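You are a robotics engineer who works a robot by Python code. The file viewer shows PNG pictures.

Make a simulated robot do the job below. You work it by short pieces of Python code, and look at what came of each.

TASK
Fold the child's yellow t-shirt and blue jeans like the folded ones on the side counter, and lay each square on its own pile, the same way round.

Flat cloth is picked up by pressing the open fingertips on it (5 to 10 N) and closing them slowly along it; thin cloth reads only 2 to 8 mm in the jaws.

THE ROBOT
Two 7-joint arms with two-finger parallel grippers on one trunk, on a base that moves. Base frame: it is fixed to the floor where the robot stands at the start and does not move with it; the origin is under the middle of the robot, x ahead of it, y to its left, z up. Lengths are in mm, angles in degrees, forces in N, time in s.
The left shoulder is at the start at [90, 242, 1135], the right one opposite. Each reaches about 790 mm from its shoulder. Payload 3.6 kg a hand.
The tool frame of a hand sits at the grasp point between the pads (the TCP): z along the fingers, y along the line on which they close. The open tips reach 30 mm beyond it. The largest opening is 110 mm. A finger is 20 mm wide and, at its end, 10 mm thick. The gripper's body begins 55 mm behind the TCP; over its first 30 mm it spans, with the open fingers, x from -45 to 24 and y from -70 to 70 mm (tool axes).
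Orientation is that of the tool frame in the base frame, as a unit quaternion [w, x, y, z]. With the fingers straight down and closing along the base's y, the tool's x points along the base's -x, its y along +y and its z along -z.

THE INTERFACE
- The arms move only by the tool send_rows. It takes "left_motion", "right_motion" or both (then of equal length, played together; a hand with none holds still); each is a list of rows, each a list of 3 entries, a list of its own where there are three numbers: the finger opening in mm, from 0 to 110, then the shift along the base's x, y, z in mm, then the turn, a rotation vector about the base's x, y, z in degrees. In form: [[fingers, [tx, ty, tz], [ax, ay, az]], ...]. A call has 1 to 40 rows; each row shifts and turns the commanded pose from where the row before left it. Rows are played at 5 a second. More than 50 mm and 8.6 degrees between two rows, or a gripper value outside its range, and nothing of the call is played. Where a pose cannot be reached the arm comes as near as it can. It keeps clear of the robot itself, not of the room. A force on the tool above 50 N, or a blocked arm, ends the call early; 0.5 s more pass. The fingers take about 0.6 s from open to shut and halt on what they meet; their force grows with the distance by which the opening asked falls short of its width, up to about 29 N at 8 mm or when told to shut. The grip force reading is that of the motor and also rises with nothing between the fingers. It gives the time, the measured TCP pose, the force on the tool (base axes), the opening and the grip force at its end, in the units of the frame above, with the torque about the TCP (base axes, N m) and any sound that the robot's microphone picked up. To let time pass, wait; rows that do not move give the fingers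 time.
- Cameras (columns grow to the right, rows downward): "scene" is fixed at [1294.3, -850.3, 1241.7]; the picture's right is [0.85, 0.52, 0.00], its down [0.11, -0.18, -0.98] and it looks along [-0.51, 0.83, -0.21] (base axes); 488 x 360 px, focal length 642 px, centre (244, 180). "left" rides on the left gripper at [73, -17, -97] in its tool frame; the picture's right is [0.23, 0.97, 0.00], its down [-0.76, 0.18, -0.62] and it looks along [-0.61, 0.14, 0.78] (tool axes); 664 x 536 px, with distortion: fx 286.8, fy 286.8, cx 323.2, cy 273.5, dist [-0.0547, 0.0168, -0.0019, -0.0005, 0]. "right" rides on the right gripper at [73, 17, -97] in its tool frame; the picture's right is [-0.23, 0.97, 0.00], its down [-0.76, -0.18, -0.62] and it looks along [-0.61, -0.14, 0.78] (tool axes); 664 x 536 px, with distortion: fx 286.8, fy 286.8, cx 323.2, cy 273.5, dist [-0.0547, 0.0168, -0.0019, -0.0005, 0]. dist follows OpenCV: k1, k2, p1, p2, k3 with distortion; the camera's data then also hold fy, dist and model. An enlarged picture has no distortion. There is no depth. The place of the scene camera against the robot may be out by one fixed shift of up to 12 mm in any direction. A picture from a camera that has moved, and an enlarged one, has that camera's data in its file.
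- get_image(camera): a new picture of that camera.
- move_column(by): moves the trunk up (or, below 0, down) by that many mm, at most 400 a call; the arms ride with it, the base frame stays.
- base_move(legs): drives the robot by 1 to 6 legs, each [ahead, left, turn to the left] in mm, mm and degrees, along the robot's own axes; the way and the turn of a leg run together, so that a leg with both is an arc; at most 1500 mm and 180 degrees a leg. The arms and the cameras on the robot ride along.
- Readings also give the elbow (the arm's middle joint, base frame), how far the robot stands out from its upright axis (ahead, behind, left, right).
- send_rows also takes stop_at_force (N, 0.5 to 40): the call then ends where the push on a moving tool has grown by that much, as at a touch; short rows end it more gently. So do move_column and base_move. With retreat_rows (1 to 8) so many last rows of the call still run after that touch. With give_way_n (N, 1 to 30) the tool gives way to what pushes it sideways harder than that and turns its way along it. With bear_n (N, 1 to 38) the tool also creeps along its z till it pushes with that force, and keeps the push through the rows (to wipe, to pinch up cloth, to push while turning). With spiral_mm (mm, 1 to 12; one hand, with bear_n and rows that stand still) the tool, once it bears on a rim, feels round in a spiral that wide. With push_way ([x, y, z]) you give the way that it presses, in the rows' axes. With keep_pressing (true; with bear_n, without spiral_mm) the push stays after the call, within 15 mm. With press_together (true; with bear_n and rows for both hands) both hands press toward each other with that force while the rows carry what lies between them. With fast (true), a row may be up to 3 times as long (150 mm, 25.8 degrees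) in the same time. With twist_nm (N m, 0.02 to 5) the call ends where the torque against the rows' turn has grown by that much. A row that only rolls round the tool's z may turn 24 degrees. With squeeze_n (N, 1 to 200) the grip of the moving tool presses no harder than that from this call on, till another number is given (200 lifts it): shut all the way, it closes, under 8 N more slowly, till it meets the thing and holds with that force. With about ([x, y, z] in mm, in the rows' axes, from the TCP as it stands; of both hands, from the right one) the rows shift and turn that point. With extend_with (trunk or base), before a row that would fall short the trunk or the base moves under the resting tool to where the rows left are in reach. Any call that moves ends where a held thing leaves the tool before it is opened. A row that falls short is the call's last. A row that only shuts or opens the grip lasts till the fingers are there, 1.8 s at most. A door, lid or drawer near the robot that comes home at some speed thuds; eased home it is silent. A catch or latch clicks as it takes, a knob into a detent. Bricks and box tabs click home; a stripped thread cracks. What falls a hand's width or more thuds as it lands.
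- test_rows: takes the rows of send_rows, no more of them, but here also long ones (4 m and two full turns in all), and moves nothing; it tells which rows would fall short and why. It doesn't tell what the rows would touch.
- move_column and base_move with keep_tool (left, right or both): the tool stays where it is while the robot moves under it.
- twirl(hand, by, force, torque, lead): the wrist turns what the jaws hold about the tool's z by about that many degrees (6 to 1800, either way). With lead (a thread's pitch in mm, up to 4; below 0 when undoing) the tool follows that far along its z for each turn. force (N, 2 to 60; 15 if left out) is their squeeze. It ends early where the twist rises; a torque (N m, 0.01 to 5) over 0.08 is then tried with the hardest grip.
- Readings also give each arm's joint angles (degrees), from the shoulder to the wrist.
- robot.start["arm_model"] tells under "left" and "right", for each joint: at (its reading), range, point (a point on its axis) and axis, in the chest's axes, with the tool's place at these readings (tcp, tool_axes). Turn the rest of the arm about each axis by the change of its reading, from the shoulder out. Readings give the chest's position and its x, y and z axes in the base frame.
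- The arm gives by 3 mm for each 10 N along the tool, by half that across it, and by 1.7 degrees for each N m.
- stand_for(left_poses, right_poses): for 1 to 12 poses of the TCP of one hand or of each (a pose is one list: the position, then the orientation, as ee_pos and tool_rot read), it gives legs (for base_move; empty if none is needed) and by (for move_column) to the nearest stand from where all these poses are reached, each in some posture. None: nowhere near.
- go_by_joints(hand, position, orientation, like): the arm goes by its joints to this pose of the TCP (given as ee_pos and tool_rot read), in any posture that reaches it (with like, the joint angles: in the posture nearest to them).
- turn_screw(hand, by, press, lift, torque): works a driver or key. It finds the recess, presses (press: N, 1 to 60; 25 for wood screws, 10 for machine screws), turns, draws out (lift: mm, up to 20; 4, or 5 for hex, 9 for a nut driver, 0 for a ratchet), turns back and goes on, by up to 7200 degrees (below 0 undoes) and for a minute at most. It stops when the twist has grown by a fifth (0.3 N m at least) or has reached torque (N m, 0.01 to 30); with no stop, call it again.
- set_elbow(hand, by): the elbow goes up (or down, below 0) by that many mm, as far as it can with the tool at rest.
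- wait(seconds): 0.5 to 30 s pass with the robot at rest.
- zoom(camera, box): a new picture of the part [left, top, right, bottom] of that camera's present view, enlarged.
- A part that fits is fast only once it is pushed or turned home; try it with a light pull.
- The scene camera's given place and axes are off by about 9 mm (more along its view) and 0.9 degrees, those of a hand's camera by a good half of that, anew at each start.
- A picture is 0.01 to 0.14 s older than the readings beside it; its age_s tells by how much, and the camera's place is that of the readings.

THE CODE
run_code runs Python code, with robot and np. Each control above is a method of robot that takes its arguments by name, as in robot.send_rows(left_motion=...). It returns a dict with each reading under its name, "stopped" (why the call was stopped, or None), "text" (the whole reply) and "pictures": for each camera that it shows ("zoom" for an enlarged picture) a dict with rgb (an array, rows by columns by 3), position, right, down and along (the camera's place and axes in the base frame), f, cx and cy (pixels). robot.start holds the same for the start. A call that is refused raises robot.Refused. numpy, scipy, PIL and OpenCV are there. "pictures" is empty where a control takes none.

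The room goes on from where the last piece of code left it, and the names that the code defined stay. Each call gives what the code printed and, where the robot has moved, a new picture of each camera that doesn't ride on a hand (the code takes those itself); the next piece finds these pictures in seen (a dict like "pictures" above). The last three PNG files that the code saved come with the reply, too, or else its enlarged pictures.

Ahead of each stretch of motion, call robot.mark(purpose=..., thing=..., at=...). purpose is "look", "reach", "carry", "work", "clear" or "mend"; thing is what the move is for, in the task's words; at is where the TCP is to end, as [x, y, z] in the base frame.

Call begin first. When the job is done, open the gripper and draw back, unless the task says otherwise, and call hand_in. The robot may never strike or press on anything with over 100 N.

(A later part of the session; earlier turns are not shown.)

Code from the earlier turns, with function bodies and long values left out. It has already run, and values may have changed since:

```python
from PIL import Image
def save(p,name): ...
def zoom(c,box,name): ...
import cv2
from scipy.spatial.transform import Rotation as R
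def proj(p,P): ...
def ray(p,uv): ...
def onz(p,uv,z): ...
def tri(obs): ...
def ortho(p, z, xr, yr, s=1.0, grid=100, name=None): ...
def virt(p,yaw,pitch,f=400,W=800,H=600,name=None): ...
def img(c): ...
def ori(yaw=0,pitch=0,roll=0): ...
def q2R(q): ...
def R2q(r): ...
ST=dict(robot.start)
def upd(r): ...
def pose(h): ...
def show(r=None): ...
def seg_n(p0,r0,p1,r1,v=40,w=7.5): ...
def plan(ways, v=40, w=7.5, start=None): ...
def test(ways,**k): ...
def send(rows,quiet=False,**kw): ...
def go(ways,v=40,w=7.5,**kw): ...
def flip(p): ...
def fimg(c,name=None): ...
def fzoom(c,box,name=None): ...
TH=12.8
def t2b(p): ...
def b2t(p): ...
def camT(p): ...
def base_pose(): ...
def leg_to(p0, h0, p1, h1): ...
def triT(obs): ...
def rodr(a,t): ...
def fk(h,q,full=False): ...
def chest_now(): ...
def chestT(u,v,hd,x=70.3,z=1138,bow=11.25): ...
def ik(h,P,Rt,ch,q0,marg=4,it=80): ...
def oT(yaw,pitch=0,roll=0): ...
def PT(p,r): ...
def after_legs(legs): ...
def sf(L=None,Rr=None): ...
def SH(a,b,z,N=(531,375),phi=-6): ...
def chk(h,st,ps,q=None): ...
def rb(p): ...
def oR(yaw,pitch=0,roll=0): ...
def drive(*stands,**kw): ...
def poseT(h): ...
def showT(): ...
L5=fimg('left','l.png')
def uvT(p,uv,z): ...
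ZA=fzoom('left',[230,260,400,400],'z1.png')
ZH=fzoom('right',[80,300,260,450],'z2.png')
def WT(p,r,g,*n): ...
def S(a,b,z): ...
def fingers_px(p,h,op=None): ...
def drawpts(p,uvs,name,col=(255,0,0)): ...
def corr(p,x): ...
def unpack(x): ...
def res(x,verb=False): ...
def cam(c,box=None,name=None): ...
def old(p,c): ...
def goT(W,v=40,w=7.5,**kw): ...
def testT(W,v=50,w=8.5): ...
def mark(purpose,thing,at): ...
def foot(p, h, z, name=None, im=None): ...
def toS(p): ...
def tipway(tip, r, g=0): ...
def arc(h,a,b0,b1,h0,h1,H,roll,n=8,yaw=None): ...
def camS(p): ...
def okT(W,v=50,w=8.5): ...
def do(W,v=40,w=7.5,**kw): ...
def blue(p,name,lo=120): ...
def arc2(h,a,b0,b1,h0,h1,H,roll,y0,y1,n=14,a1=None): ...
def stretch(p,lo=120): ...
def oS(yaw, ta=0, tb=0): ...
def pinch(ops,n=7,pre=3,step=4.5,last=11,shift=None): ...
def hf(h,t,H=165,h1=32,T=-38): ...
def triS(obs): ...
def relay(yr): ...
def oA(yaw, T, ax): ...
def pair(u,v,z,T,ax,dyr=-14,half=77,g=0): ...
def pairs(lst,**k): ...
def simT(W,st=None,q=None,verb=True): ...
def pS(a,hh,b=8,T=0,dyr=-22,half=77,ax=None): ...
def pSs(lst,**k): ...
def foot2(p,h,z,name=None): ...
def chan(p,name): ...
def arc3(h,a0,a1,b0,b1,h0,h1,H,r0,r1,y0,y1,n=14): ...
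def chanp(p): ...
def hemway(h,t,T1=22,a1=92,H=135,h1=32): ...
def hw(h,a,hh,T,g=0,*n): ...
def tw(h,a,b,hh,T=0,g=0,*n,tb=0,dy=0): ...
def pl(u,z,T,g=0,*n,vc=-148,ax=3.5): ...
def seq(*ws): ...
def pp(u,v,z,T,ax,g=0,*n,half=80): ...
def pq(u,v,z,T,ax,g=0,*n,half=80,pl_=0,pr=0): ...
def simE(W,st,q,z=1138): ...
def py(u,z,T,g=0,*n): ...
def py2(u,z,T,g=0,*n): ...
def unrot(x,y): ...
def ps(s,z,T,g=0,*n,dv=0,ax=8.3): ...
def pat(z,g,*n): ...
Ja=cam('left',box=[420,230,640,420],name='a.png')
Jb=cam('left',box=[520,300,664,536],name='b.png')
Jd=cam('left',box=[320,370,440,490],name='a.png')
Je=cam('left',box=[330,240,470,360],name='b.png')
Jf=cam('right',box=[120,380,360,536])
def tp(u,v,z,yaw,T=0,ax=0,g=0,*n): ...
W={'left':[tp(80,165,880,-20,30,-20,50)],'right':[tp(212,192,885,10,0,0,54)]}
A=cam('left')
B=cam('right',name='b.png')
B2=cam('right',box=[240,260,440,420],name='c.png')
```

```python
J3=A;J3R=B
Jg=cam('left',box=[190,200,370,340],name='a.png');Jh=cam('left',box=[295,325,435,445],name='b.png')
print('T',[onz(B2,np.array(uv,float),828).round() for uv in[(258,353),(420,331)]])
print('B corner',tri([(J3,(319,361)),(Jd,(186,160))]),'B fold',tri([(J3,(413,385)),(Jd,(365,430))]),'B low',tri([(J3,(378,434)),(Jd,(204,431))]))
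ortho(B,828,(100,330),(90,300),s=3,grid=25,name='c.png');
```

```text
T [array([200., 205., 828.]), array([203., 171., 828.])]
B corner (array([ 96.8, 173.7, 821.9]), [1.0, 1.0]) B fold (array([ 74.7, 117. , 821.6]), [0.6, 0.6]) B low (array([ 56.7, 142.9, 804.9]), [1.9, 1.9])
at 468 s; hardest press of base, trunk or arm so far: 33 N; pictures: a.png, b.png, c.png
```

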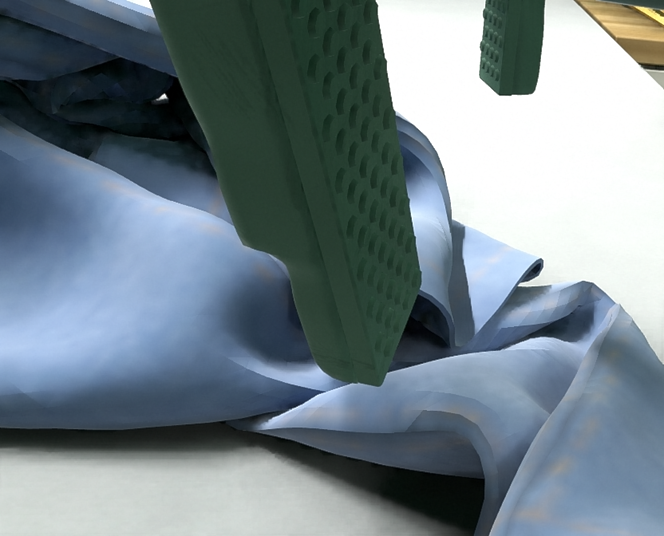

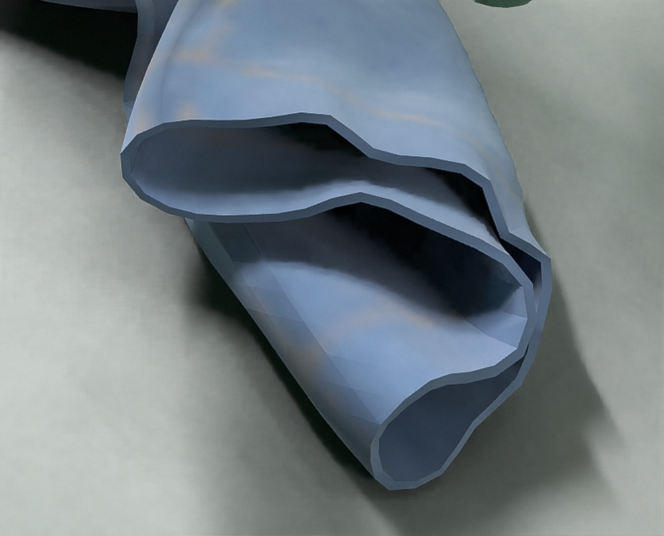

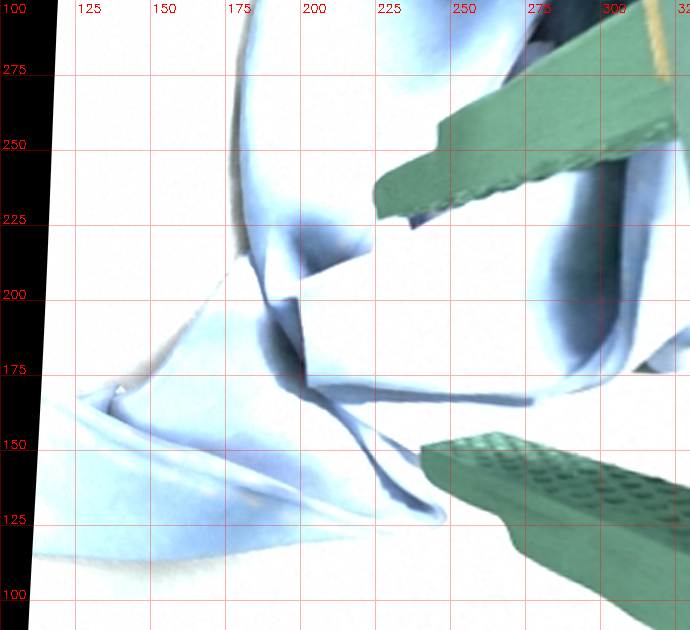

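```python
def lean(r,T,ax):
    bv=R.from_euler('z',ax+TH,degrees=True).apply([0,1,0]);return R.from_rotvec(-bv*T,degrees=True)*r
def tq(u,v,z,r,g=0,*n): return tipway(np.array([u,v,z],float),r,g)+n
rl=lean(oA(-20,30,-20),14,-110);rr=oT(10)
W={'left':[tq(96,166,845,rl,50,2),tq(106,160,812,rl,48,3),tq(106,160,811,rl,20,3),tq(106,160,811,rl,0,2)],
   'right':[tq(213,192,855,rr,52,2),tq(213,192,823,rr,52,3),tq(213,191,823,rr,22,3),tq(213,191,823,rr,0,2)]}
do(W)
A=cam('left',name='a.png');B=cam('right',name='b.png')
```

```text
t 472.4 stopped None
left [ 94.4 170.8 836.7] z [ 0.4  -0.37 -0.84] yaw -20.1 F [-0.4  0.6  0.7] op 3.1 gf 29.1 J [  88   53 -102  114  129  -76  -33] elb [-217.  100. 1085.]
right [213.2 191.7 853.7] z [-0.  0. -1.] yaw 9.8 F [-0.1  0.2  0. ] op 3.1 gf 29.0 J [ 107    2 -113  102 -111   79  -24] elb [ 481.  198. 1157.]
base [ 254. -207.] 89.2 trunk [-255.0, 509.0] chest [ 252. -131. 1141.] out [500.0, 310.0, 540.0, 300.0]
>> ['hardest press of base, trunk or arm so far: 33 N']
at 472 s; hardest press of base, trunk or arm so far: 33 N; pictures: scene, a.png, b.png
```

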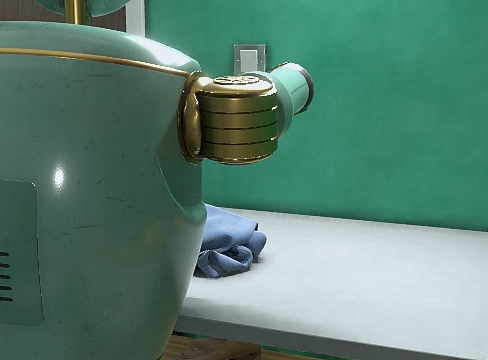

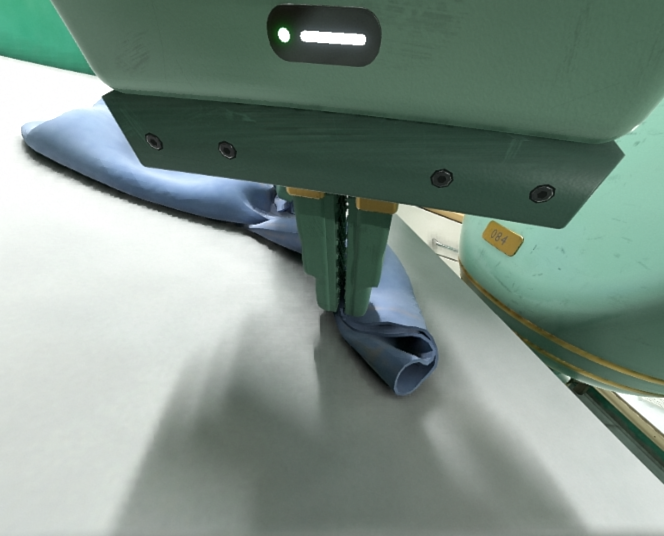

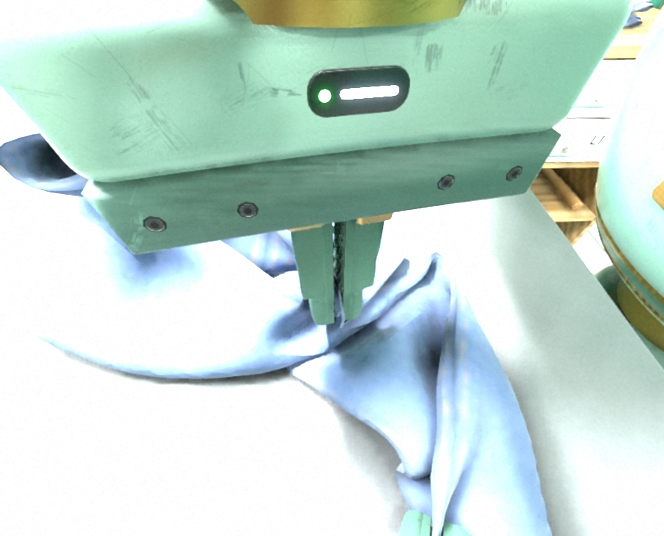

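```python
W={'left':[tq(115,175,880,lean(oA(-15,22,-15),8,-110),0),tq(170,230,990,oA(-8,8,0),0),tq(250,280,1085,oT(0),0)],
   'right':[tq(250,195,900,oT(10),0),tq(370,230,1000,oT(5),0),tq(510,280,1085,oT(0),0)]}
simT(W)
mark('work',"blue jeans",[370,300,1560])
do(W,v=35)
A=cam('left',name='a.png');B=cam('right',name='b.png');Z1=cam('scene',box=[170,100,400,300],name='c.png')
```

```text
left [105. 182. 908.] err 0.0 [ 101.   52. -101.  123.  126.  -80.  -14.] elb [-216.  108. 1133.]
left [ 166.  230. 1020.] err 0.2 [ 121.   34. -100.  116.  134.  -91.    9.] elb [-139.  151. 1228.]
left [ 250.  280. 1115.] err 0.2 [ 133.   10. -102.   84.  156. -107.   14.] elb [ -13.  159. 1298.]
right [250. 195. 930.] err 0.2 [ 116.   10. -108.  109. -105.   84.  -30.] elb [ 526.  189. 1209.]
right [ 370.  230. 1030.] err 0.1 [ 130.   32. -108.  114.  -97.   94.  -48.] elb [ 639.  132. 1265.]
right [ 510.  280. 1115.] err 0.2 [ 144.   46. -117.  100.  -97.  111.  -79.] elb [ 703.   65. 1287.]
t 475.6 stopped None
left [ 249.7  279.1 1114.8] z [ 0.  0. -1.] yaw -0.1 F [-0.3 -0.  -0.8] op 3.1 gf 29.1 J [ 133   10 -102   84  156 -107   14] elb [ -14.  158. 1299.]
right [ 510.2  280.3 1114.3] z [-0. -0. -1.] yaw -0.1 F [-0.1  0.1 -0.8] op 3.1 gf 29.0 J [ 143   46 -116  100  -98  111  -79] elb [ 704.   66. 1284.]
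base [ 254. -207.] 89.2 trunk [-255.0, 509.0] chest [ 252. -131. 1141.] out [540.0, 310.0, 330.0, 520.0]
>> ['hardest press of base, trunk or arm so far: 33 N']
at 476 s; hardest press of base, trunk or arm so far: 33 N; pictures: scene, a.png, b.png, c.png
```

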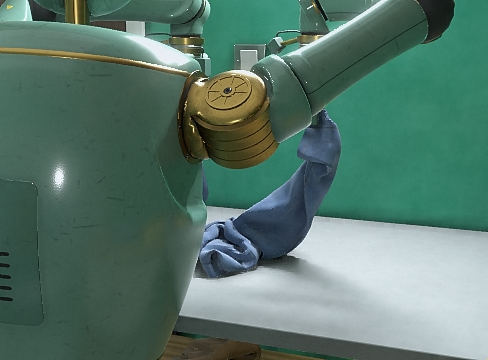

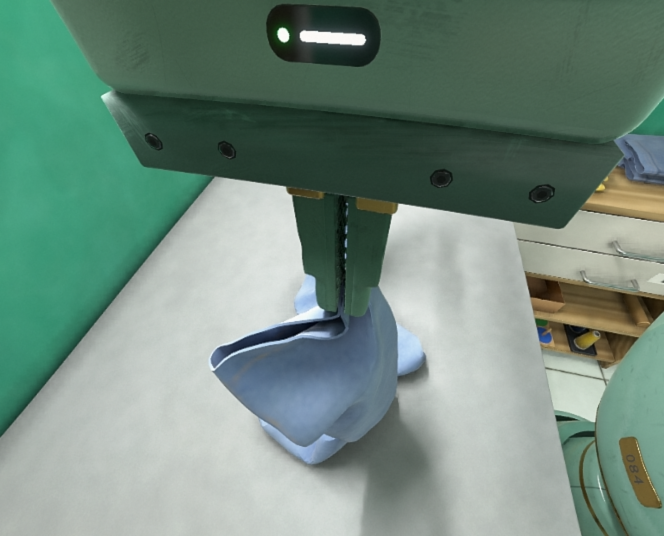

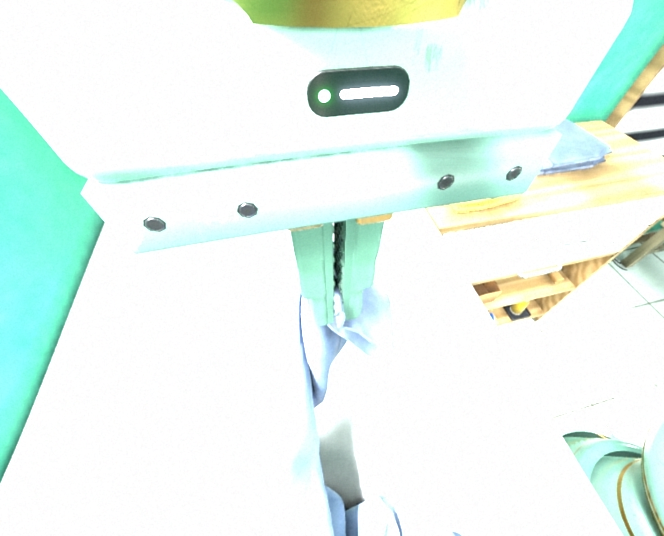

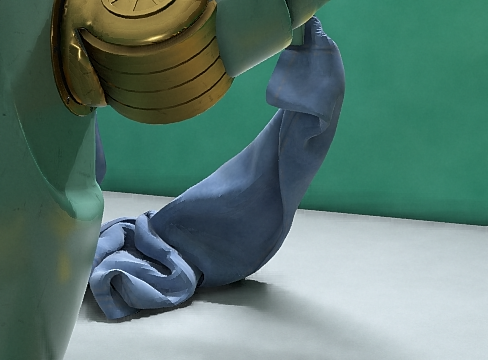

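```python
for k in ['L0','R0','L1','R1','R3','L5','R5','FL','FR','v','v2','Z5']:
    p=globals()[k];print(k,np.round(p['position']),np.round(p['along'],2),p['rgb'].shape)
ims=[cv2.resize(globals()[k]['rgb'],(443,357)) for k in ['L0','R0','L1','R1','R3','R5']]
Image.fromarray(np.vstack([np.hstack(ims[:3]),np.hstack(ims[3:])])).save('a.png')
```

```text
L0 [ 441.  228. 1070.] [ 0.61  0.15 -0.78] (536, 664, 3)
R0 [ 333.  -57. 1149.] [ 0.6  -0.15 -0.79] (536, 664, 3)
L1 [ 358.  222. 1299.] [ 0.92  0.14 -0.37] (536, 664, 3)
R1 [ 335. -157. 1268.] [ 0.52 -0.84 -0.13] (536, 664, 3)
R3 [1278. -712. 1146.] [ 0.88  0.14 -0.45] (536, 664, 3)
L5 [ 768.   59. 1111.] [ 0.6   0.35 -0.72] (536, 664, 3)
R5 [1117.   23. 1098.] [ 0.62  0.06 -0.78] (536, 664, 3)
FL [ 768.   59. 1111.] [ 0.6   0.35 -0.72] (536, 664, 3)
FR [1117.   23. 1098.] [ 0.62  0.06 -0.78] (536, 664, 3)
v [  98.  352. 1298.] [ 0.91 -0.42  0.  ] (600, 900, 3)
v2 [ -13.  -11. 1271.] [ 0.82 -0.57  0.09] (600, 900, 3)
Z5 [1132. -246. 1154.] [ 0.85  0.16 -0.5 ] (536, 664, 3)
at 476 s; hardest press of base, trunk or arm so far: 33 N; pictures: a.png
```

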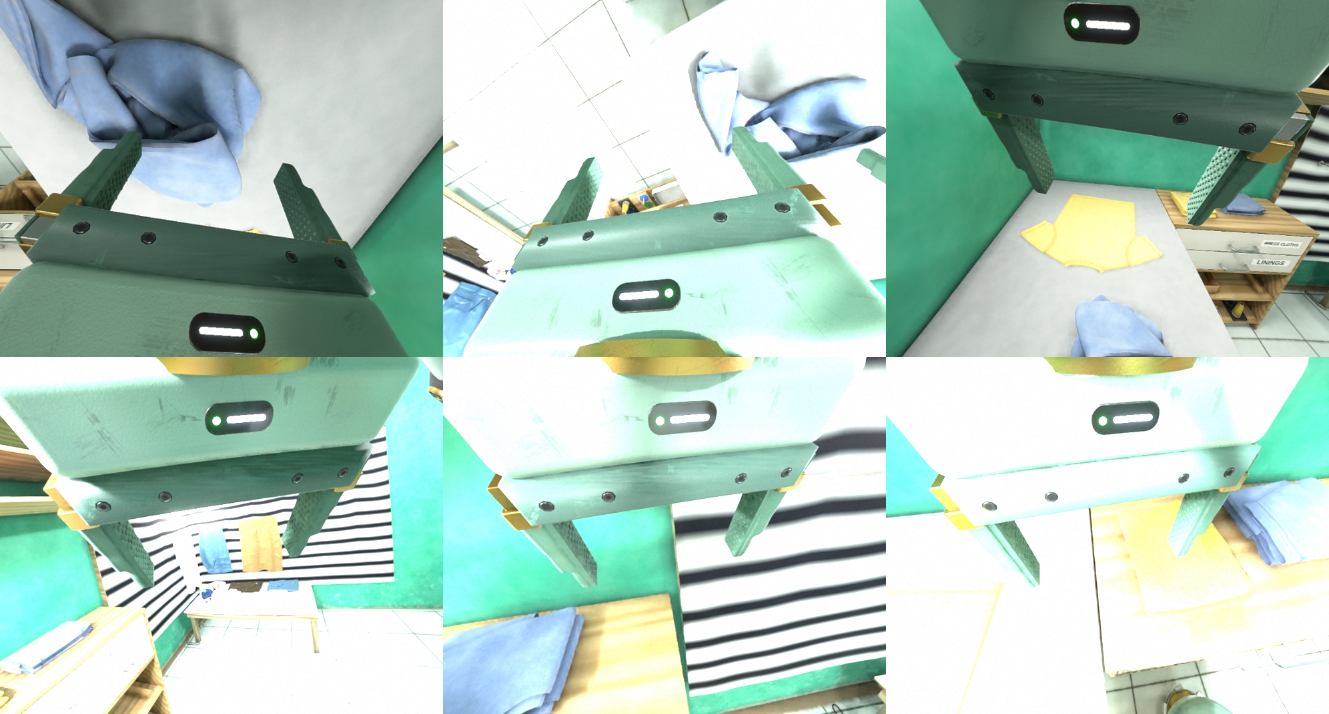

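```python
W={'left':[tq(170,300,1110,oT(0),0)],'right':[tq(420,300,1110,oT(0),0)]}
simT(W)
do(W)
if b2t(ST['right_elbow'])[0]<675:
    r=upd(robot.move_column(by=400));showT()
A=cam('left',name='a.png');B=cam('right',name='b.png');Z1=cam('scene',box=[120,0,400,300],name='c.png')
```

```text
left [ 170.  300. 1140.] err 0.2 [ 135.   21. -103.   86.  159. -113.   10.] elb [ -73.  145. 1301.]
right [ 420.  300. 1140.] err 0.0 [ 140.   31. -111.   91.  -94.  112.  -73.] elb [ 635.  108. 1307.]
t 478.8 stopped None
left [ 168.4  300.2 1140. ] z [-0.  0. -1.] yaw -0.2 F [ 0.1 -0.  -0.5] op 3.1 gf 29.4 J [ 135   22 -103   86  158 -114   10] elb [ -74.  145. 1301.]
right [ 419.   299.9 1140.9] z [-0.  0. -1.] yaw -0.1 F [-0.1 -0.1 -0.8] op 3.1 gf 29.2 J [ 140   31 -110   91  -94  112  -73] elb [ 636.  108. 1306.]
base [ 254. -207.] 89.2 trunk [-255.0, 509.0] chest [ 252. -131. 1141.] out [560.0, 310.0, 400.0, 450.0]
>> ['hardest press of base, trunk or arm so far: 33 N']
t 484.4 stopped None
left [ 169.   300.3 1539.2] z [-0.  0. -1.] yaw -0.1 F [ 0.2 -0.  -1.1] op 3.1 gf 28.9 J [ 115   14  -96   65  156 -125    6] elb [ -37.  106. 1667.]
right [ 419.4  300.5 1539.7] z [ 0.    0.01 -1.  ] yaw 0.1 F [-0.3 -0.2 -1.8] op 3.1 gf 29.1 J [ 125   23 -113   71  -96  114  -86] elb [ 593.   68. 1699.]
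base [ 254. -207.] 89.2 trunk [-655.0, 109.0] chest [ 251. -198. 1540.] out [560.0, 310.0, 360.0, 420.0]
>> ['hardest press of base, trunk or arm so far: 33 N']
at 485 s; hardest press of base, trunk or arm so far: 33 N; pictures: scene, a.png, b.png, c.png
```

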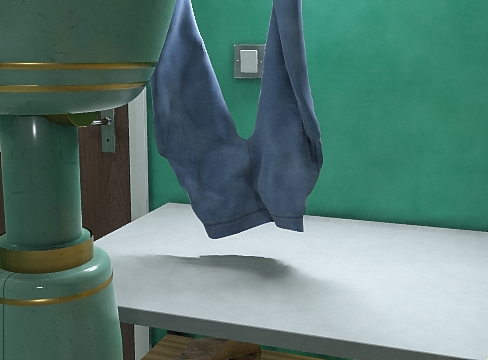

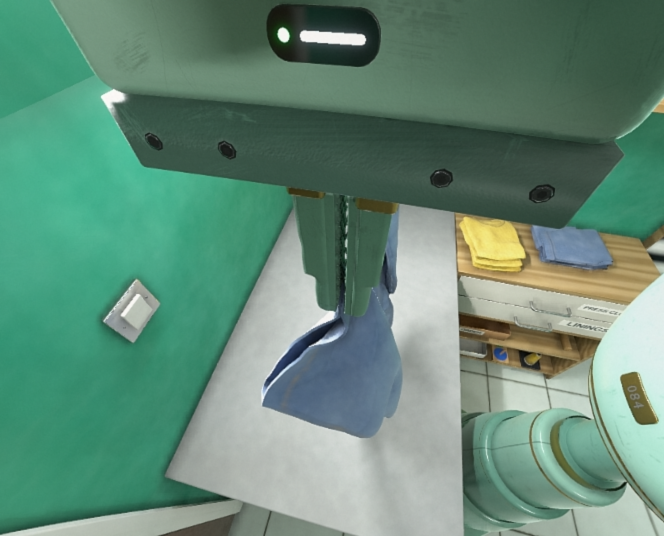

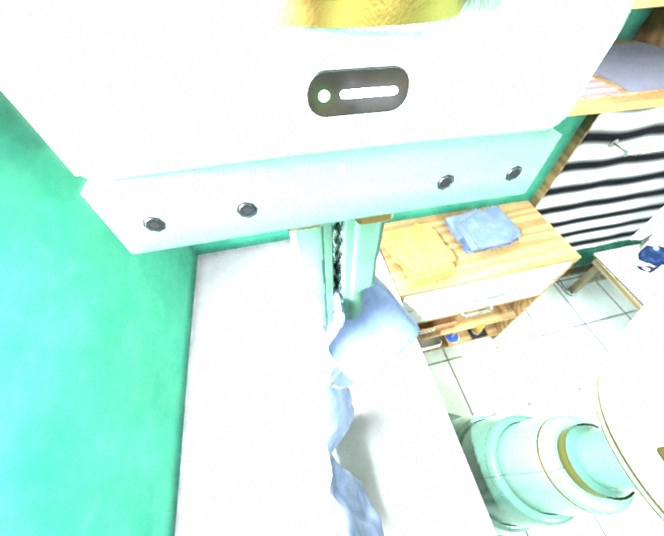

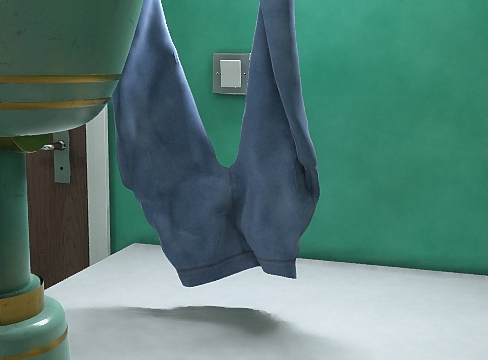

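```python
Z1=cam('scene',box=[140,110,340,250],name='a.png');Z2=cam('scene',box=[140,0,340,150],name='b.png');B2=cam('right',box=[290,260,450,536],name='c.png')
SS=cam('scene')
def onv(p,uv,v): d=ray(p,np.array(uv,float));return (p['position']+d*(v-p['position'][1])/d[1]).round()
for nm,uv in dict(crotch=(246,138),wL=(210,238),wR=(303,231),hipL=(160,152),hipR=(322,160),inL=(191,0),outL=(176,0),inR=(273,0),outR=(300,0)).items(): print(nm,onv(SS,uv,300))
```

```text
crotch [ 371.  300. 1055.]
wL [289. 300. 840.]
wR [489. 300. 873.]
hipL [ 180.  300. 1018.]
hipR [ 525.  300. 1019.]
inL [ 259.  300. 1324.]
outL [ 227.  300. 1325.]
inR [ 426.  300. 1319.]
outR [ 478.  300. 1318.]
at 489 s; hardest press of base, trunk or arm so far: 33 N; pictures: a.png, b.png, c.png
```

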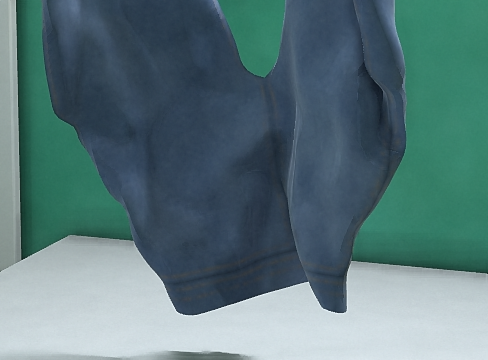

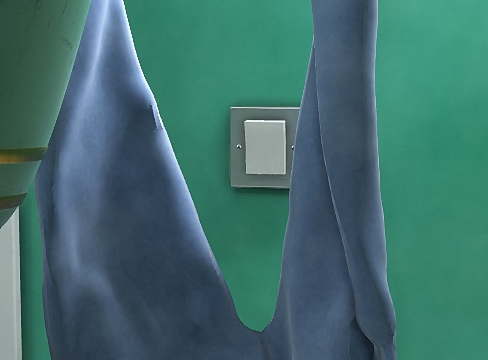

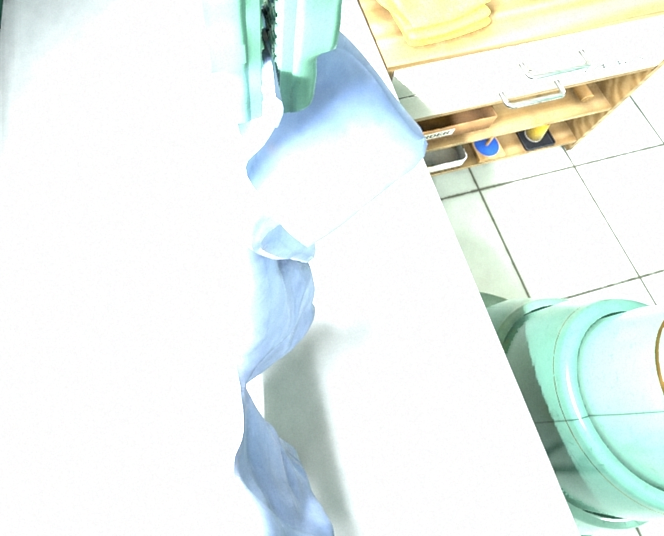

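```python
W={'left':[tq(175,300,1520,oT(45),0)],'right':[tq(425,300,1520,oT(122),0)]}
simT(W)
mark('work',"blue jeans",W['right'][0][0])
do(W,w=8.4)
robot.wait(seconds=1.0)
A=cam('left',name='a.png');B=cam('right',name='b.png');Z1=cam('scene',box=[110,0,400,260],name='c.png')
```

```text
left [ 175.  300. 1550.] err 0.1 [ 120.   12. -104.   63.  160. -120.   46.] elb [ -25.   97. 1689.]
right [ 425.  300. 1550.] err 117.1 [ 133.   37. -114.   92.  -99.   94. -168.] elb [ 645.    0. 1745.]
TEST: right hand would fall short: row 11, 12, 13, 14, 15 (row 11: joint 7 at its end (1 is at the shoulder); short by 0.0 mm and 4.0 degrees; another posture of the arm reaches the last pose; with extend_with the robot looks for a place from which the rows are in reach)
Traceback (most recent call last):
  File "code190", line 4, in <module>
    do(W,w=8.4)
    ~~^^^^^^^^^
  File "code32", line 10, in do
    if not okT(W): raise SystemExit('not in reach')
                   ^^^^^^^^^^^^^^^^^^^^^^^^^^^^^^^^
SystemExit: not in reach
at 489 s; hardest press of base, trunk or arm so far: 33 N; pictures: scene
```

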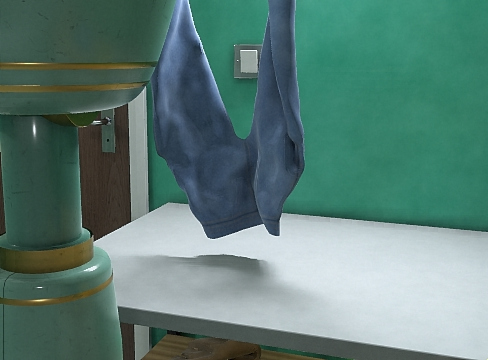

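```python
W={'left':[tq(110,270,1520,oT(40),0)],'right':[tq(450,270,1520,oT(78),0)]}
simT(W)
do(W,w=8.4)
robot.wait(seconds=1.0)
A=cam('left',name='a.png');B=cam('right',name='b.png');Z1=cam('scene',box=[110,0,400,260],name='c.png')
```

```text
left [ 110.  270. 1550.] err 0.2 [ 125.   26. -107.   79.  160. -117.   40.] elb [ -97.   71. 1700.]
right [ 450.  270. 1550.] err 0.0 [ 129.   30. -115.   80.  -94.  113. -162.] elb [ 629.   44. 1710.]
t 495.3 stopped None
left [ 110.8  269.5 1551.1] z [-0. -0. -1.] yaw 40.0 F [ 0.2 -0.2 -1.3] op 3.1 gf 29.0 J [ 125   26 -107   80  160 -117   40] elb [ -96.   70. 1702.]
right [ 451.1  268.5 1550.3] z [ 0.01 -0.   -1.  ] yaw 78.1 F [-0.2 -0.1 -1.4] op 3.1 gf 28.8 J [ 130   30 -115   81  -94  114 -162] elb [ 629.   43. 1711.]
base [ 254. -207.] 89.2 trunk [-655.0, 109.0] chest [ 252. -199. 1540.] out [530.0, 310.0, 420.0, 450.0]
>> ['hardest press of base, trunk or arm so far: 33 N']
at 497 s; hardest press of base, trunk or arm so far: 33 N; pictures: scene, a.png, b.png, c.png
```

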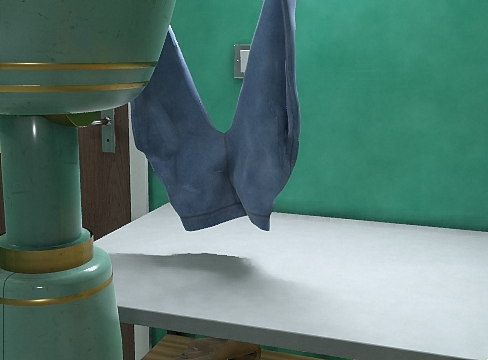

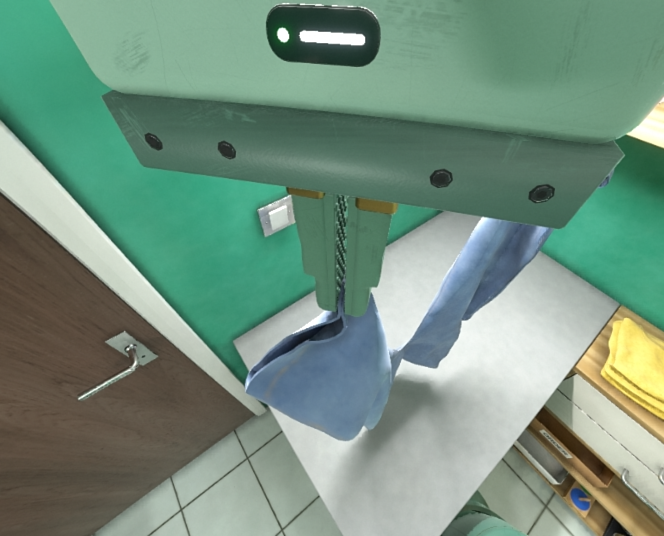

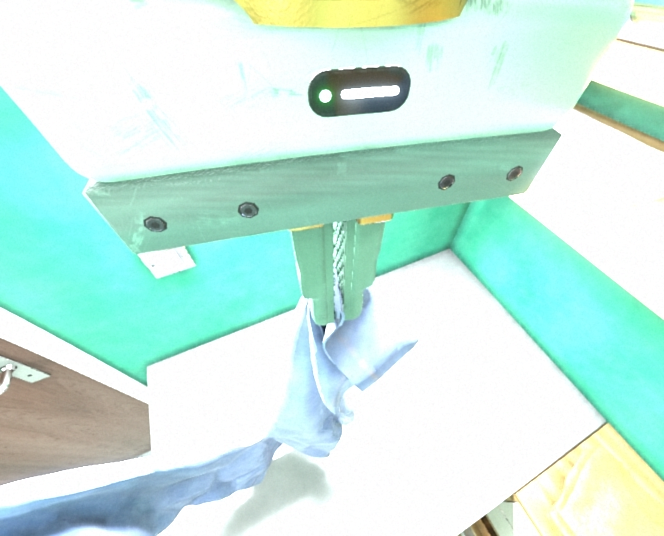

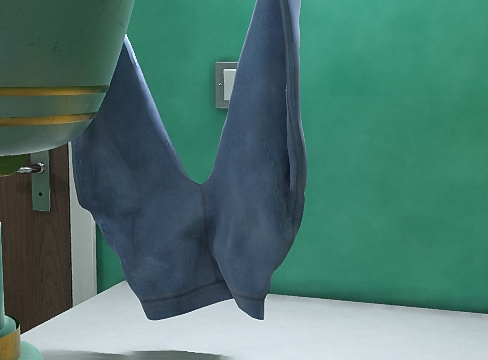

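```python
for z in (1395,1420): print('shelf edge',onz(B,np.array([510.,200]),z).round(),onz(B,np.array([664.,312]),z).round())
def hemw(v,z,T,du=0,*n): return {'left':tq(110-du,v,z,oA(40,T,90),0,*n),'right':tq(450+du,v,z,oA(74,T,90),0,*n)}
W=seq(hemw(165,1500,0,0,4),hemw(175,1470,3,0,3),hemw(230,1430,8),hemw(320,1370,15),hemw(410,1290,22,10),hemw(470,1200,30,20))
simT(W)
mark('work',"blue jeans",[280,480,860])
do(W,v=35)
A=cam('left',name='a.png');Z1=cam('scene',box=[110,60,400,320],name='c.png')
```

```text
shelf edge [ 781.  387. 1395.] [ 795.  180. 1395.]
shelf edge [ 747.  369. 1420.] [ 759.  182. 1420.]
left [ 110.  165. 1530.] err 0.0 [ 131.   36. -107.  108.  158. -107.   52.] elb [-148.   34. 1711.]
left [ 110.  173. 1500.] err 0.0 [ 128.   37. -107.  112.  149. -103.   52.] elb [-153.   42. 1695.]
left [ 110.  226. 1460.] err 0.0 [ 119.   36. -107.  107.  135.  -98.   48.] elb [-146.   65. 1665.]
left [ 110.  312. 1399.] err 0.0 [ 107.   31. -106.   94.  117.  -90.   39.] elb [-125.   97. 1614.]
left [ 100.  399. 1318.] err 0.0 [  93.   25. -104.   74.   99.  -76.   26.] elb [ -94.  119. 1548.]
left [  90.  455. 1226.] err 0.1 [  80.   17. -103.   53.   84.  -57.   15.] elb [ -53.  125. 1482.]
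right [ 450.  165. 1530.] err 0.0 [ 134.   43. -110.  110.  -93.  110. -139.] elb [ 689.    2. 1702.]
right [ 450.  173. 1500.] err 0.0 [ 130.   44. -111.  113.  -96.  104. -134.] elb [ 694.    8. 1689.]
right [ 450.  226. 1460.] err 0.0 [ 124.   42. -113.  108. -102.   95. -132.] elb [ 684.   31. 1669.]
right [ 450.  312. 1399.] err 0.2 [ 113.   36. -114.   95. -109.   82. -132.] elb [ 659.   68. 1632.]
right [ 460.  399. 1318.] err 0.0 [  99.   29. -114.   75. -113.   68. -134.] elb [ 623.  101. 1571.]
right [ 470.  455. 1226.] err 0.1 [  84.   21. -111.   53. -115.   50. -134.] elb [ 583.  115. 1496.]
t 501.7 stopped None
left [  89.3  454.6 1225.6] z [ 0.    0.5  -0.87] yaw 44.3 F [ 0.1 -1.  -0.5] op 3.1 gf 28.9 J [  81   18 -105   54   85  -57   16] elb [ -55.  125. 1484.]
right [ 469.7  454.1 1226.2] z [-0.    0.5  -0.87] yaw 76.3 F [ 0.   0.1 -1.1] op 3.1 gf 29.2 J [  84   22 -110   54 -116   51 -134] elb [ 586.  114. 1495.]
base [ 254. -207.] 89.2 trunk [-655.0, 109.0] chest [ 251. -198. 1538.] out [680.0, 310.0, 380.0, 400.0]
>> ['hardest press of base, trunk or arm so far: 33 N']
at 502 s; hardest press of base, trunk or arm so far: 33 N; pictures: scene, a.png, c.png
```

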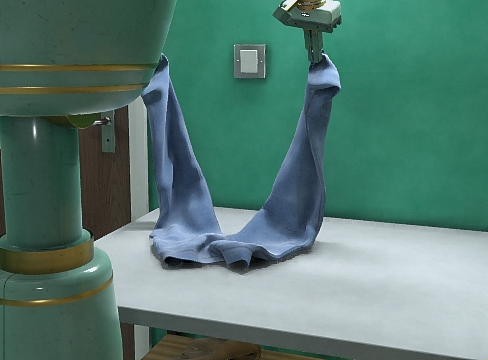

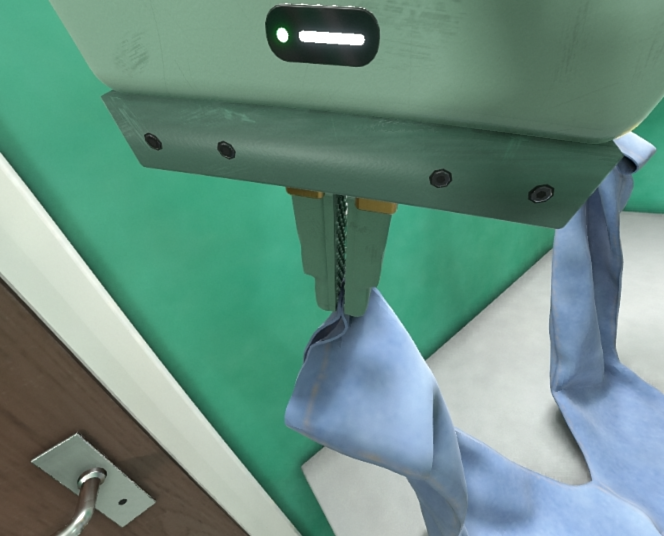

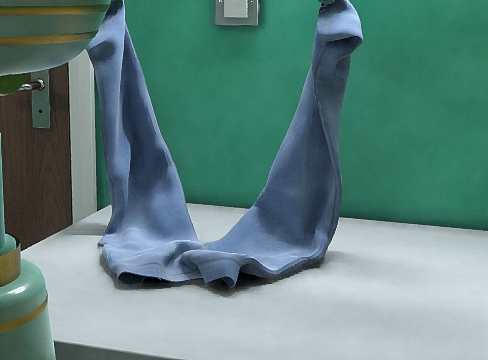

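```python
r=upd(robot.move_column(by=-230));showT()
W=seq({'left':tq(85,510,920,oA(40,38,90),0),'right':tq(500,510,920,oA(70,38,90),0)},{'left':tq(80,525,850,oA(40,45,90),0),'right':tq(520,525,850,oA(70,45,90),0)})
simT(W);print(okT(W))
Z1=cam('scene',box=[110,120,400,320],name='c.png')
```

```text
t 506.2 stopped None
left [ 89.4 454.1 996.3] z [-0.    0.5  -0.87] yaw 44.4 F [-0.3 -1.   0.4] op 3.1 gf 28.8 J [ 66  20 -68  63  64 -78  15] elb [ -70.  118. 1182.]
right [469.5 453.9 997.5] z [-0.    0.5  -0.86] yaw 76.1 F [-0.1 -0.1 -0.3] op 3.1 gf 28.9 J [  90   25 -114   64 -120   50 -125] elb [ 605.  129. 1278.]
base [ 254. -207.] 89.2 trunk [-425.0, 339.0] chest [ 252. -179. 1311.] out [680.0, 310.0, 400.0, 420.0]
>> ['hardest press of base, trunk or arm so far: 33 N']
left [ 85. 492. 944.] err 0.1 [ 64.  13. -70.  44.  51. -54.   6.] elb [ -30.  119. 1167.]
left [ 80. 504. 871.] err 8.6 [  64.   -0. -100.   12.   64.  -21.   -1.] elb [  48.  112. 1153.]
right [500. 492. 944.] err 0.1 [  78.   20. -110.   44. -120.   35. -124.] elb [ 577.  127. 1222.]
right [520. 504. 871.] err 10.2 [  64.    7.  -98.   11. -100.   16. -150.] elb [ 507.  109. 1153.]
TEST: left hand would fall short: row 4 (row 4: the arm is stretched; short by 13.0 mm and 1.0 degrees; the last pose is in reach with the trunk moved by -100.0 mm; with extend_with the robot looks for a place from which the rows are in reach)
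right hand would fall short: row 4 (row 4: the arm is stretched; short by 18.0 mm and 2.0 degrees; the last pose is in reach with the trunk moved by -100.0 mm; with extend_with the robot looks for a place from which the rows are in reach)
False
at 506 s; hardest press of base, trunk or arm so far: 33 N; pictures: scene, c.png
```

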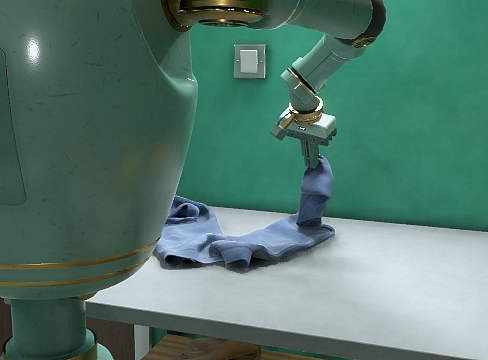

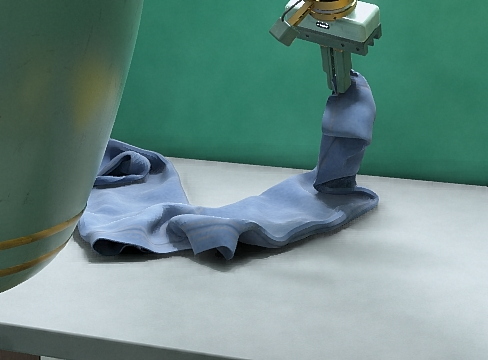

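```python
def hd(ul,ur,v,z,T,g=0,*n,yl=40,yr=70): return {'left':tq(ul,v,z,oA(yl,T,90),g,*n),'right':tq(ur,v,z,oA(yr,T,90),g,*n)}
W=seq(hd(85,520,478,915,35),hd(80,545,470,868,38))
do(W,v=30)
W=seq(hd(80,545,470,868,38,40,3),hd(80,535,445,925,30,40),hd(130,420,260,1020,8,50,yl=60,yr=60),hd(150,380,200,1010,0,50,yl=75,yr=70))
simT(W)
mark('clear',"blue jeans",W['left'][-1][0])
do(W)
A=cam('left',name='a.png');B=cam('right',name='b.png');Z1=cam('scene',box=[140,200,300,300],name='c.png')
```

```text
t 509.5 stopped None
left [ 79.8 452.9 891.1] z [ 0.01  0.61 -0.79] yaw 46.4 F [-0.1 -1.1  1.1] op 2.8 gf 29.3 J [ 57  17 -71  52  44 -52  13] elb [ -54.   96. 1136.]
right [545.5 453.3 890.4] z [ 0.    0.62 -0.79] yaw 73.9 F [-0.2 -0.1  0.3] op 3.1 gf 29.1 J [  74   27 -111   50 -129   28 -113] elb [ 616.  105. 1202.]
base [ 254. -207.] 89.2 trunk [-425.0, 339.0] chest [ 252. -178. 1311.] out [690.0, 310.0, 380.0, 430.0]
>> ['hardest press of base, trunk or arm so far: 33 N']
left [ 80. 452. 892.] err 0.0 [ 57.  18. -71.  53.  43. -53.  14.] elb [ -54.   96. 1135.]
left [ 80. 430. 951.] err 0.0 [ 60.  23. -68.  67.  59. -74.  17.] elb [ -84.  100. 1156.]
left [ 130.  256. 1050.] err 0.0 [  65.   31.  -67.  105.  104. -124.   80.] elb [-122.   98. 1184.]
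left [ 150.  200. 1040.] err 0.0 [  67.   30.  -73.  110.  113. -124.  104.] elb [-120.  103. 1190.]
right [545. 452. 892.] err 0.1 [  74.   28. -111.   51. -130.   29. -113.] elb [ 617.  105. 1202.]
right [535. 430. 951.] err 0.0 [  85.   33. -115.   66. -122.   43. -121.] elb [ 645.  107. 1256.]
right [ 420.  256. 1050.] err 0.0 [ 103.   36. -115.  107. -119.   78. -101.] elb [ 659.  102. 1340.]
right [ 380.  200. 1040.] err 0.1 [ 102.   31. -115.  111. -114.   81. -105.] elb [ 636.  116. 1337.]
t 512.8 stopped None
left [ 150.5  199.6 1040.5] z [-0.  0. -1.] yaw 74.9 F [ 0.2 -0.   0.3] op 50.0 gf 0.1 J [  71   31  -78  111  112 -119  103] elb [-123.  108. 1208.]
right [ 379.7  199.6 1040.3] z [ 0.01 -0.   -1.  ] yaw 69.9 F [ 0.1  0.2 -0.2] op 48.3 gf 0.0 J [ 102   31 -115  111 -114   81 -105] elb [ 634.  117. 1338.]
base [ 254. -207.] 89.2 trunk [-425.0, 339.0] chest [ 252. -178. 1310.] out [460.0, 310.0, 440.0, 450.0]
>> ['hardest press of base, trunk or arm so far: 33 N']
at 513 s; hardest press of base, trunk or arm so far: 33 N; pictures: scene, a.png, b.png, c.png
```

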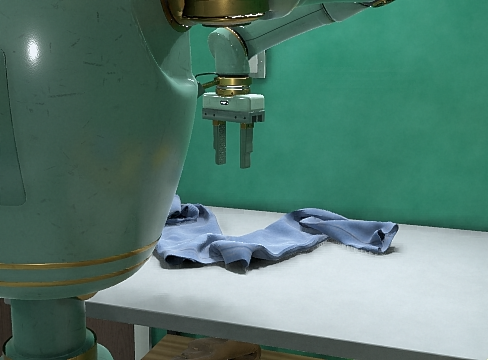

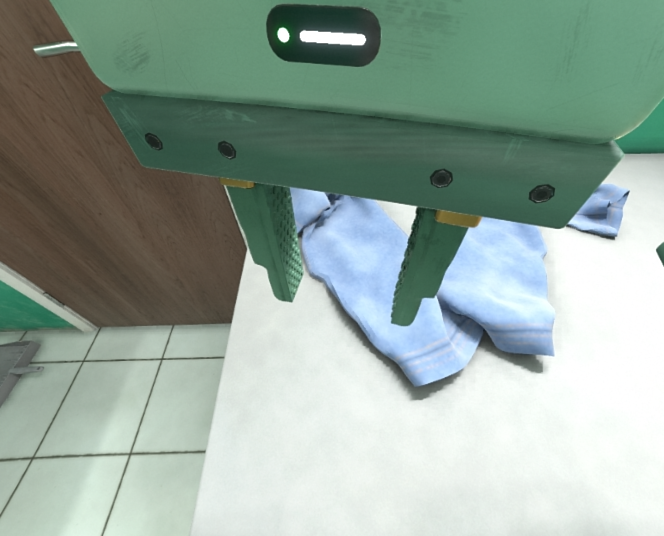

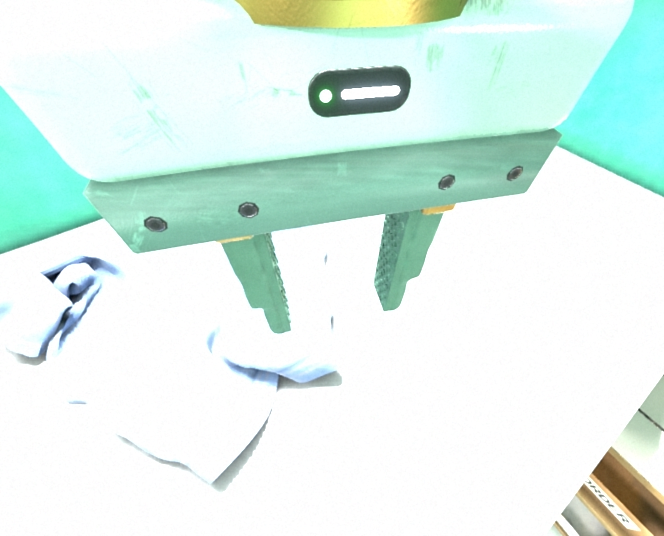

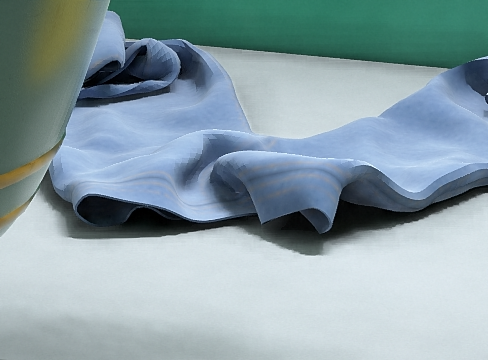

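```python
showT()
K1,K1R,K1S=A,B,Z1
A2=cam('left',box=[370,260,580,420],name='a.png');ortho(A,815,(0,650),(150,650),s=1.4,grid=50,name='b.png')
B2=cam('right',box=[170,300,370,500]);chan(B2,'c.png')
print('L corner',tri([(A,(414,387)),(B,(212,484))]),tri([(A,(414,387)),(Z1,(74,204))]))
print('R corner',tri([(A,(554,355)),(B,(337,371))]),tri([(A,(554,355)),(Z1,(328,231))]))
```

```text
t 512.8 stopped None
left [ 150.5  199.6 1040.5] z [-0.  0. -1.] yaw 74.9 F [ 0.2 -0.   0.3] op 50.0 gf 0.1 J [  71   31  -78  111  112 -119  103] elb [-123.  108. 1208.]
right [ 379.7  199.6 1040.3] z [ 0.01 -0.   -1.  ] yaw 69.9 F [ 0.1  0.2 -0.2] op 48.3 gf 0.0 J [ 102   31 -115  111 -114   81 -105] elb [ 634.  117. 1338.]
base [ 254. -207.] 89.2 trunk [-425.0, 339.0] chest [ 252. -178. 1310.] out [460.0, 310.0, 440.0, 450.0]
>> ['hardest press of base, trunk or arm so far: 33 N']
L corner (array([235.1, 204.9, 794. ]), [2.2, 2.2]) (array([228.7, 201. , 822.2]), [1.2, 1.2])
R corner (array([393.7, 223.6, 824.8]), [2.5, 2.5]) (array([398.3, 227.3, 815.3]), [2.9, 2.9])
at 513 s; hardest press of base, trunk or arm so far: 33 N; pictures: a.png, b.png, c.png
```

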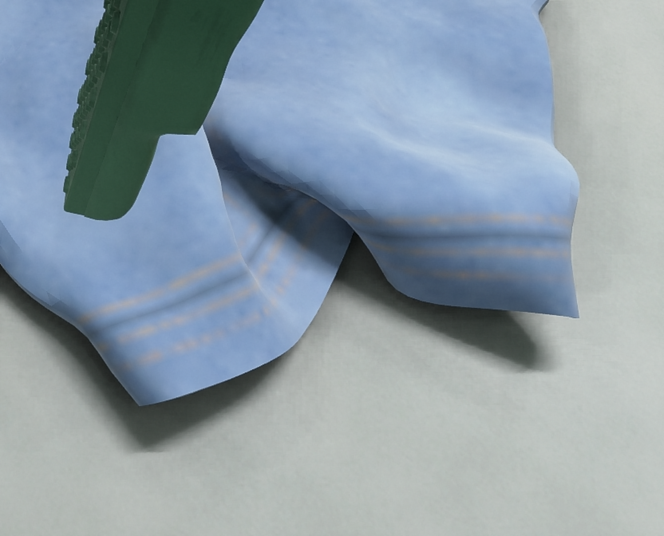

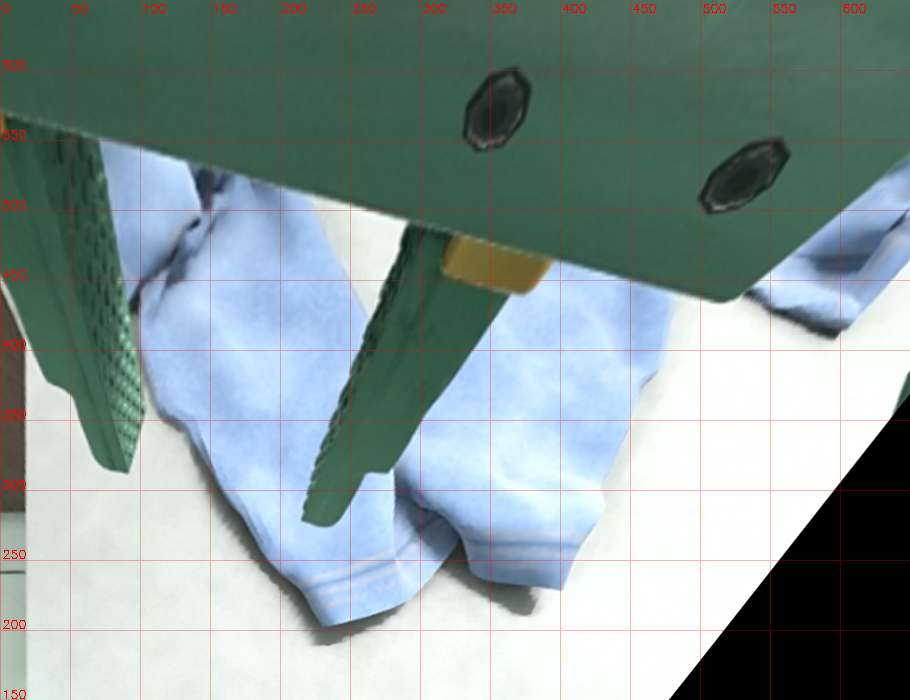

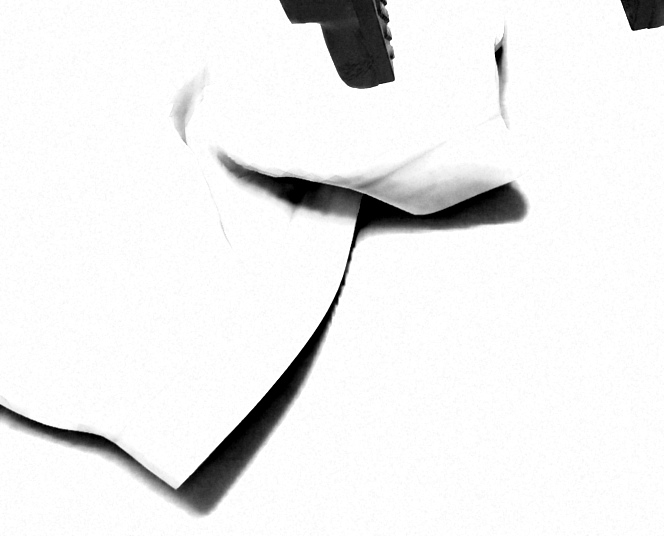

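```python
rl=lean(oA(5,45,95),7,5);rr=lean(oA(-3,45,87),7,177)
W={'left':[tq(200,180,930,lean(oA(35,25,95),4,5),50),tq(246,180,862,rl,50)],'right':[tq(385,195,935,lean(oA(30,25,87),4,177),50),tq(381,200,868,rr,50)]}
simT(W);simT({'left':[tq(242,222,820,rl)],'right':[tq(381,246,826,rr)]})
print(okT({'left':W['left']+[tq(242,222,820,rl)],'right':W['right']+[tq(381,246,826,rr)]}))
mark('reach',"blue jeans",tq(242,222,820,rl)[0])
do(W)
A=cam('left',name='a.png');B=cam('right',name='b.png');Z1=cam('scene',box=[140,170,300,300],name='c.png')
```

```text
left [199. 167. 957.] err 0.2 [  54.   25.  -87.  119.   65. -115.   74.] elb [ -95.   73. 1124.]
left [245. 159. 883.] err 0.0 [  51.   14. -107.  105.   33. -109.   61.] elb [ -34.   68. 1095.]
right [386. 182. 962.] err 0.2 [ 104.   21. -141.  124. -160.   65.  -10.] elb [ 593.  134. 1342.]
right [382. 179. 889.] err 72.8 [  95.    7. -143.  110. -160.   73.   28.] elb [ 520.  150. 1292.]
left [241. 201. 841.] err 0.0 [  53.   12. -111.   91.   28.  -93.   57.] elb [ -23.   76. 1101.]
right [382. 225. 847.] err 66.0 [  87.    9. -143.   95. -160.   62.   25.] elb [ 527.  144. 1252.]
TEST: right hand would fall short: row 7, 8, 9, 10, 11 (row 7: joint 3, 5 at its end (1 is at the shoulder); short by 8.0 mm and 4.0 degrees; another posture of the arm reaches the last pose; with extend_with the robot looks for a place from which the rows are in reach)
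False
TEST: right hand would fall short: row 7, 8, 9, 10, 11 (row 7: joint 3, 5 at its end (1 is at the shoulder); short by 8.0 mm and 4.0 degrees; another posture of the arm reaches the last pose; with extend_with the robot looks for a place from which the rows are in reach)
Traceback (most recent call last):
  File "code196", line 6, in <module>
    do(W)
    ~~^^^
  File "code32", line 10, in do
    if not okT(W): raise SystemExit('not in reach')
                   ^^^^^^^^^^^^^^^^^^^^^^^^^^^^^^^^
SystemExit: not in reach
at 513 s; hardest press of base, trunk or arm so far: 33 N; pictures: scene
```

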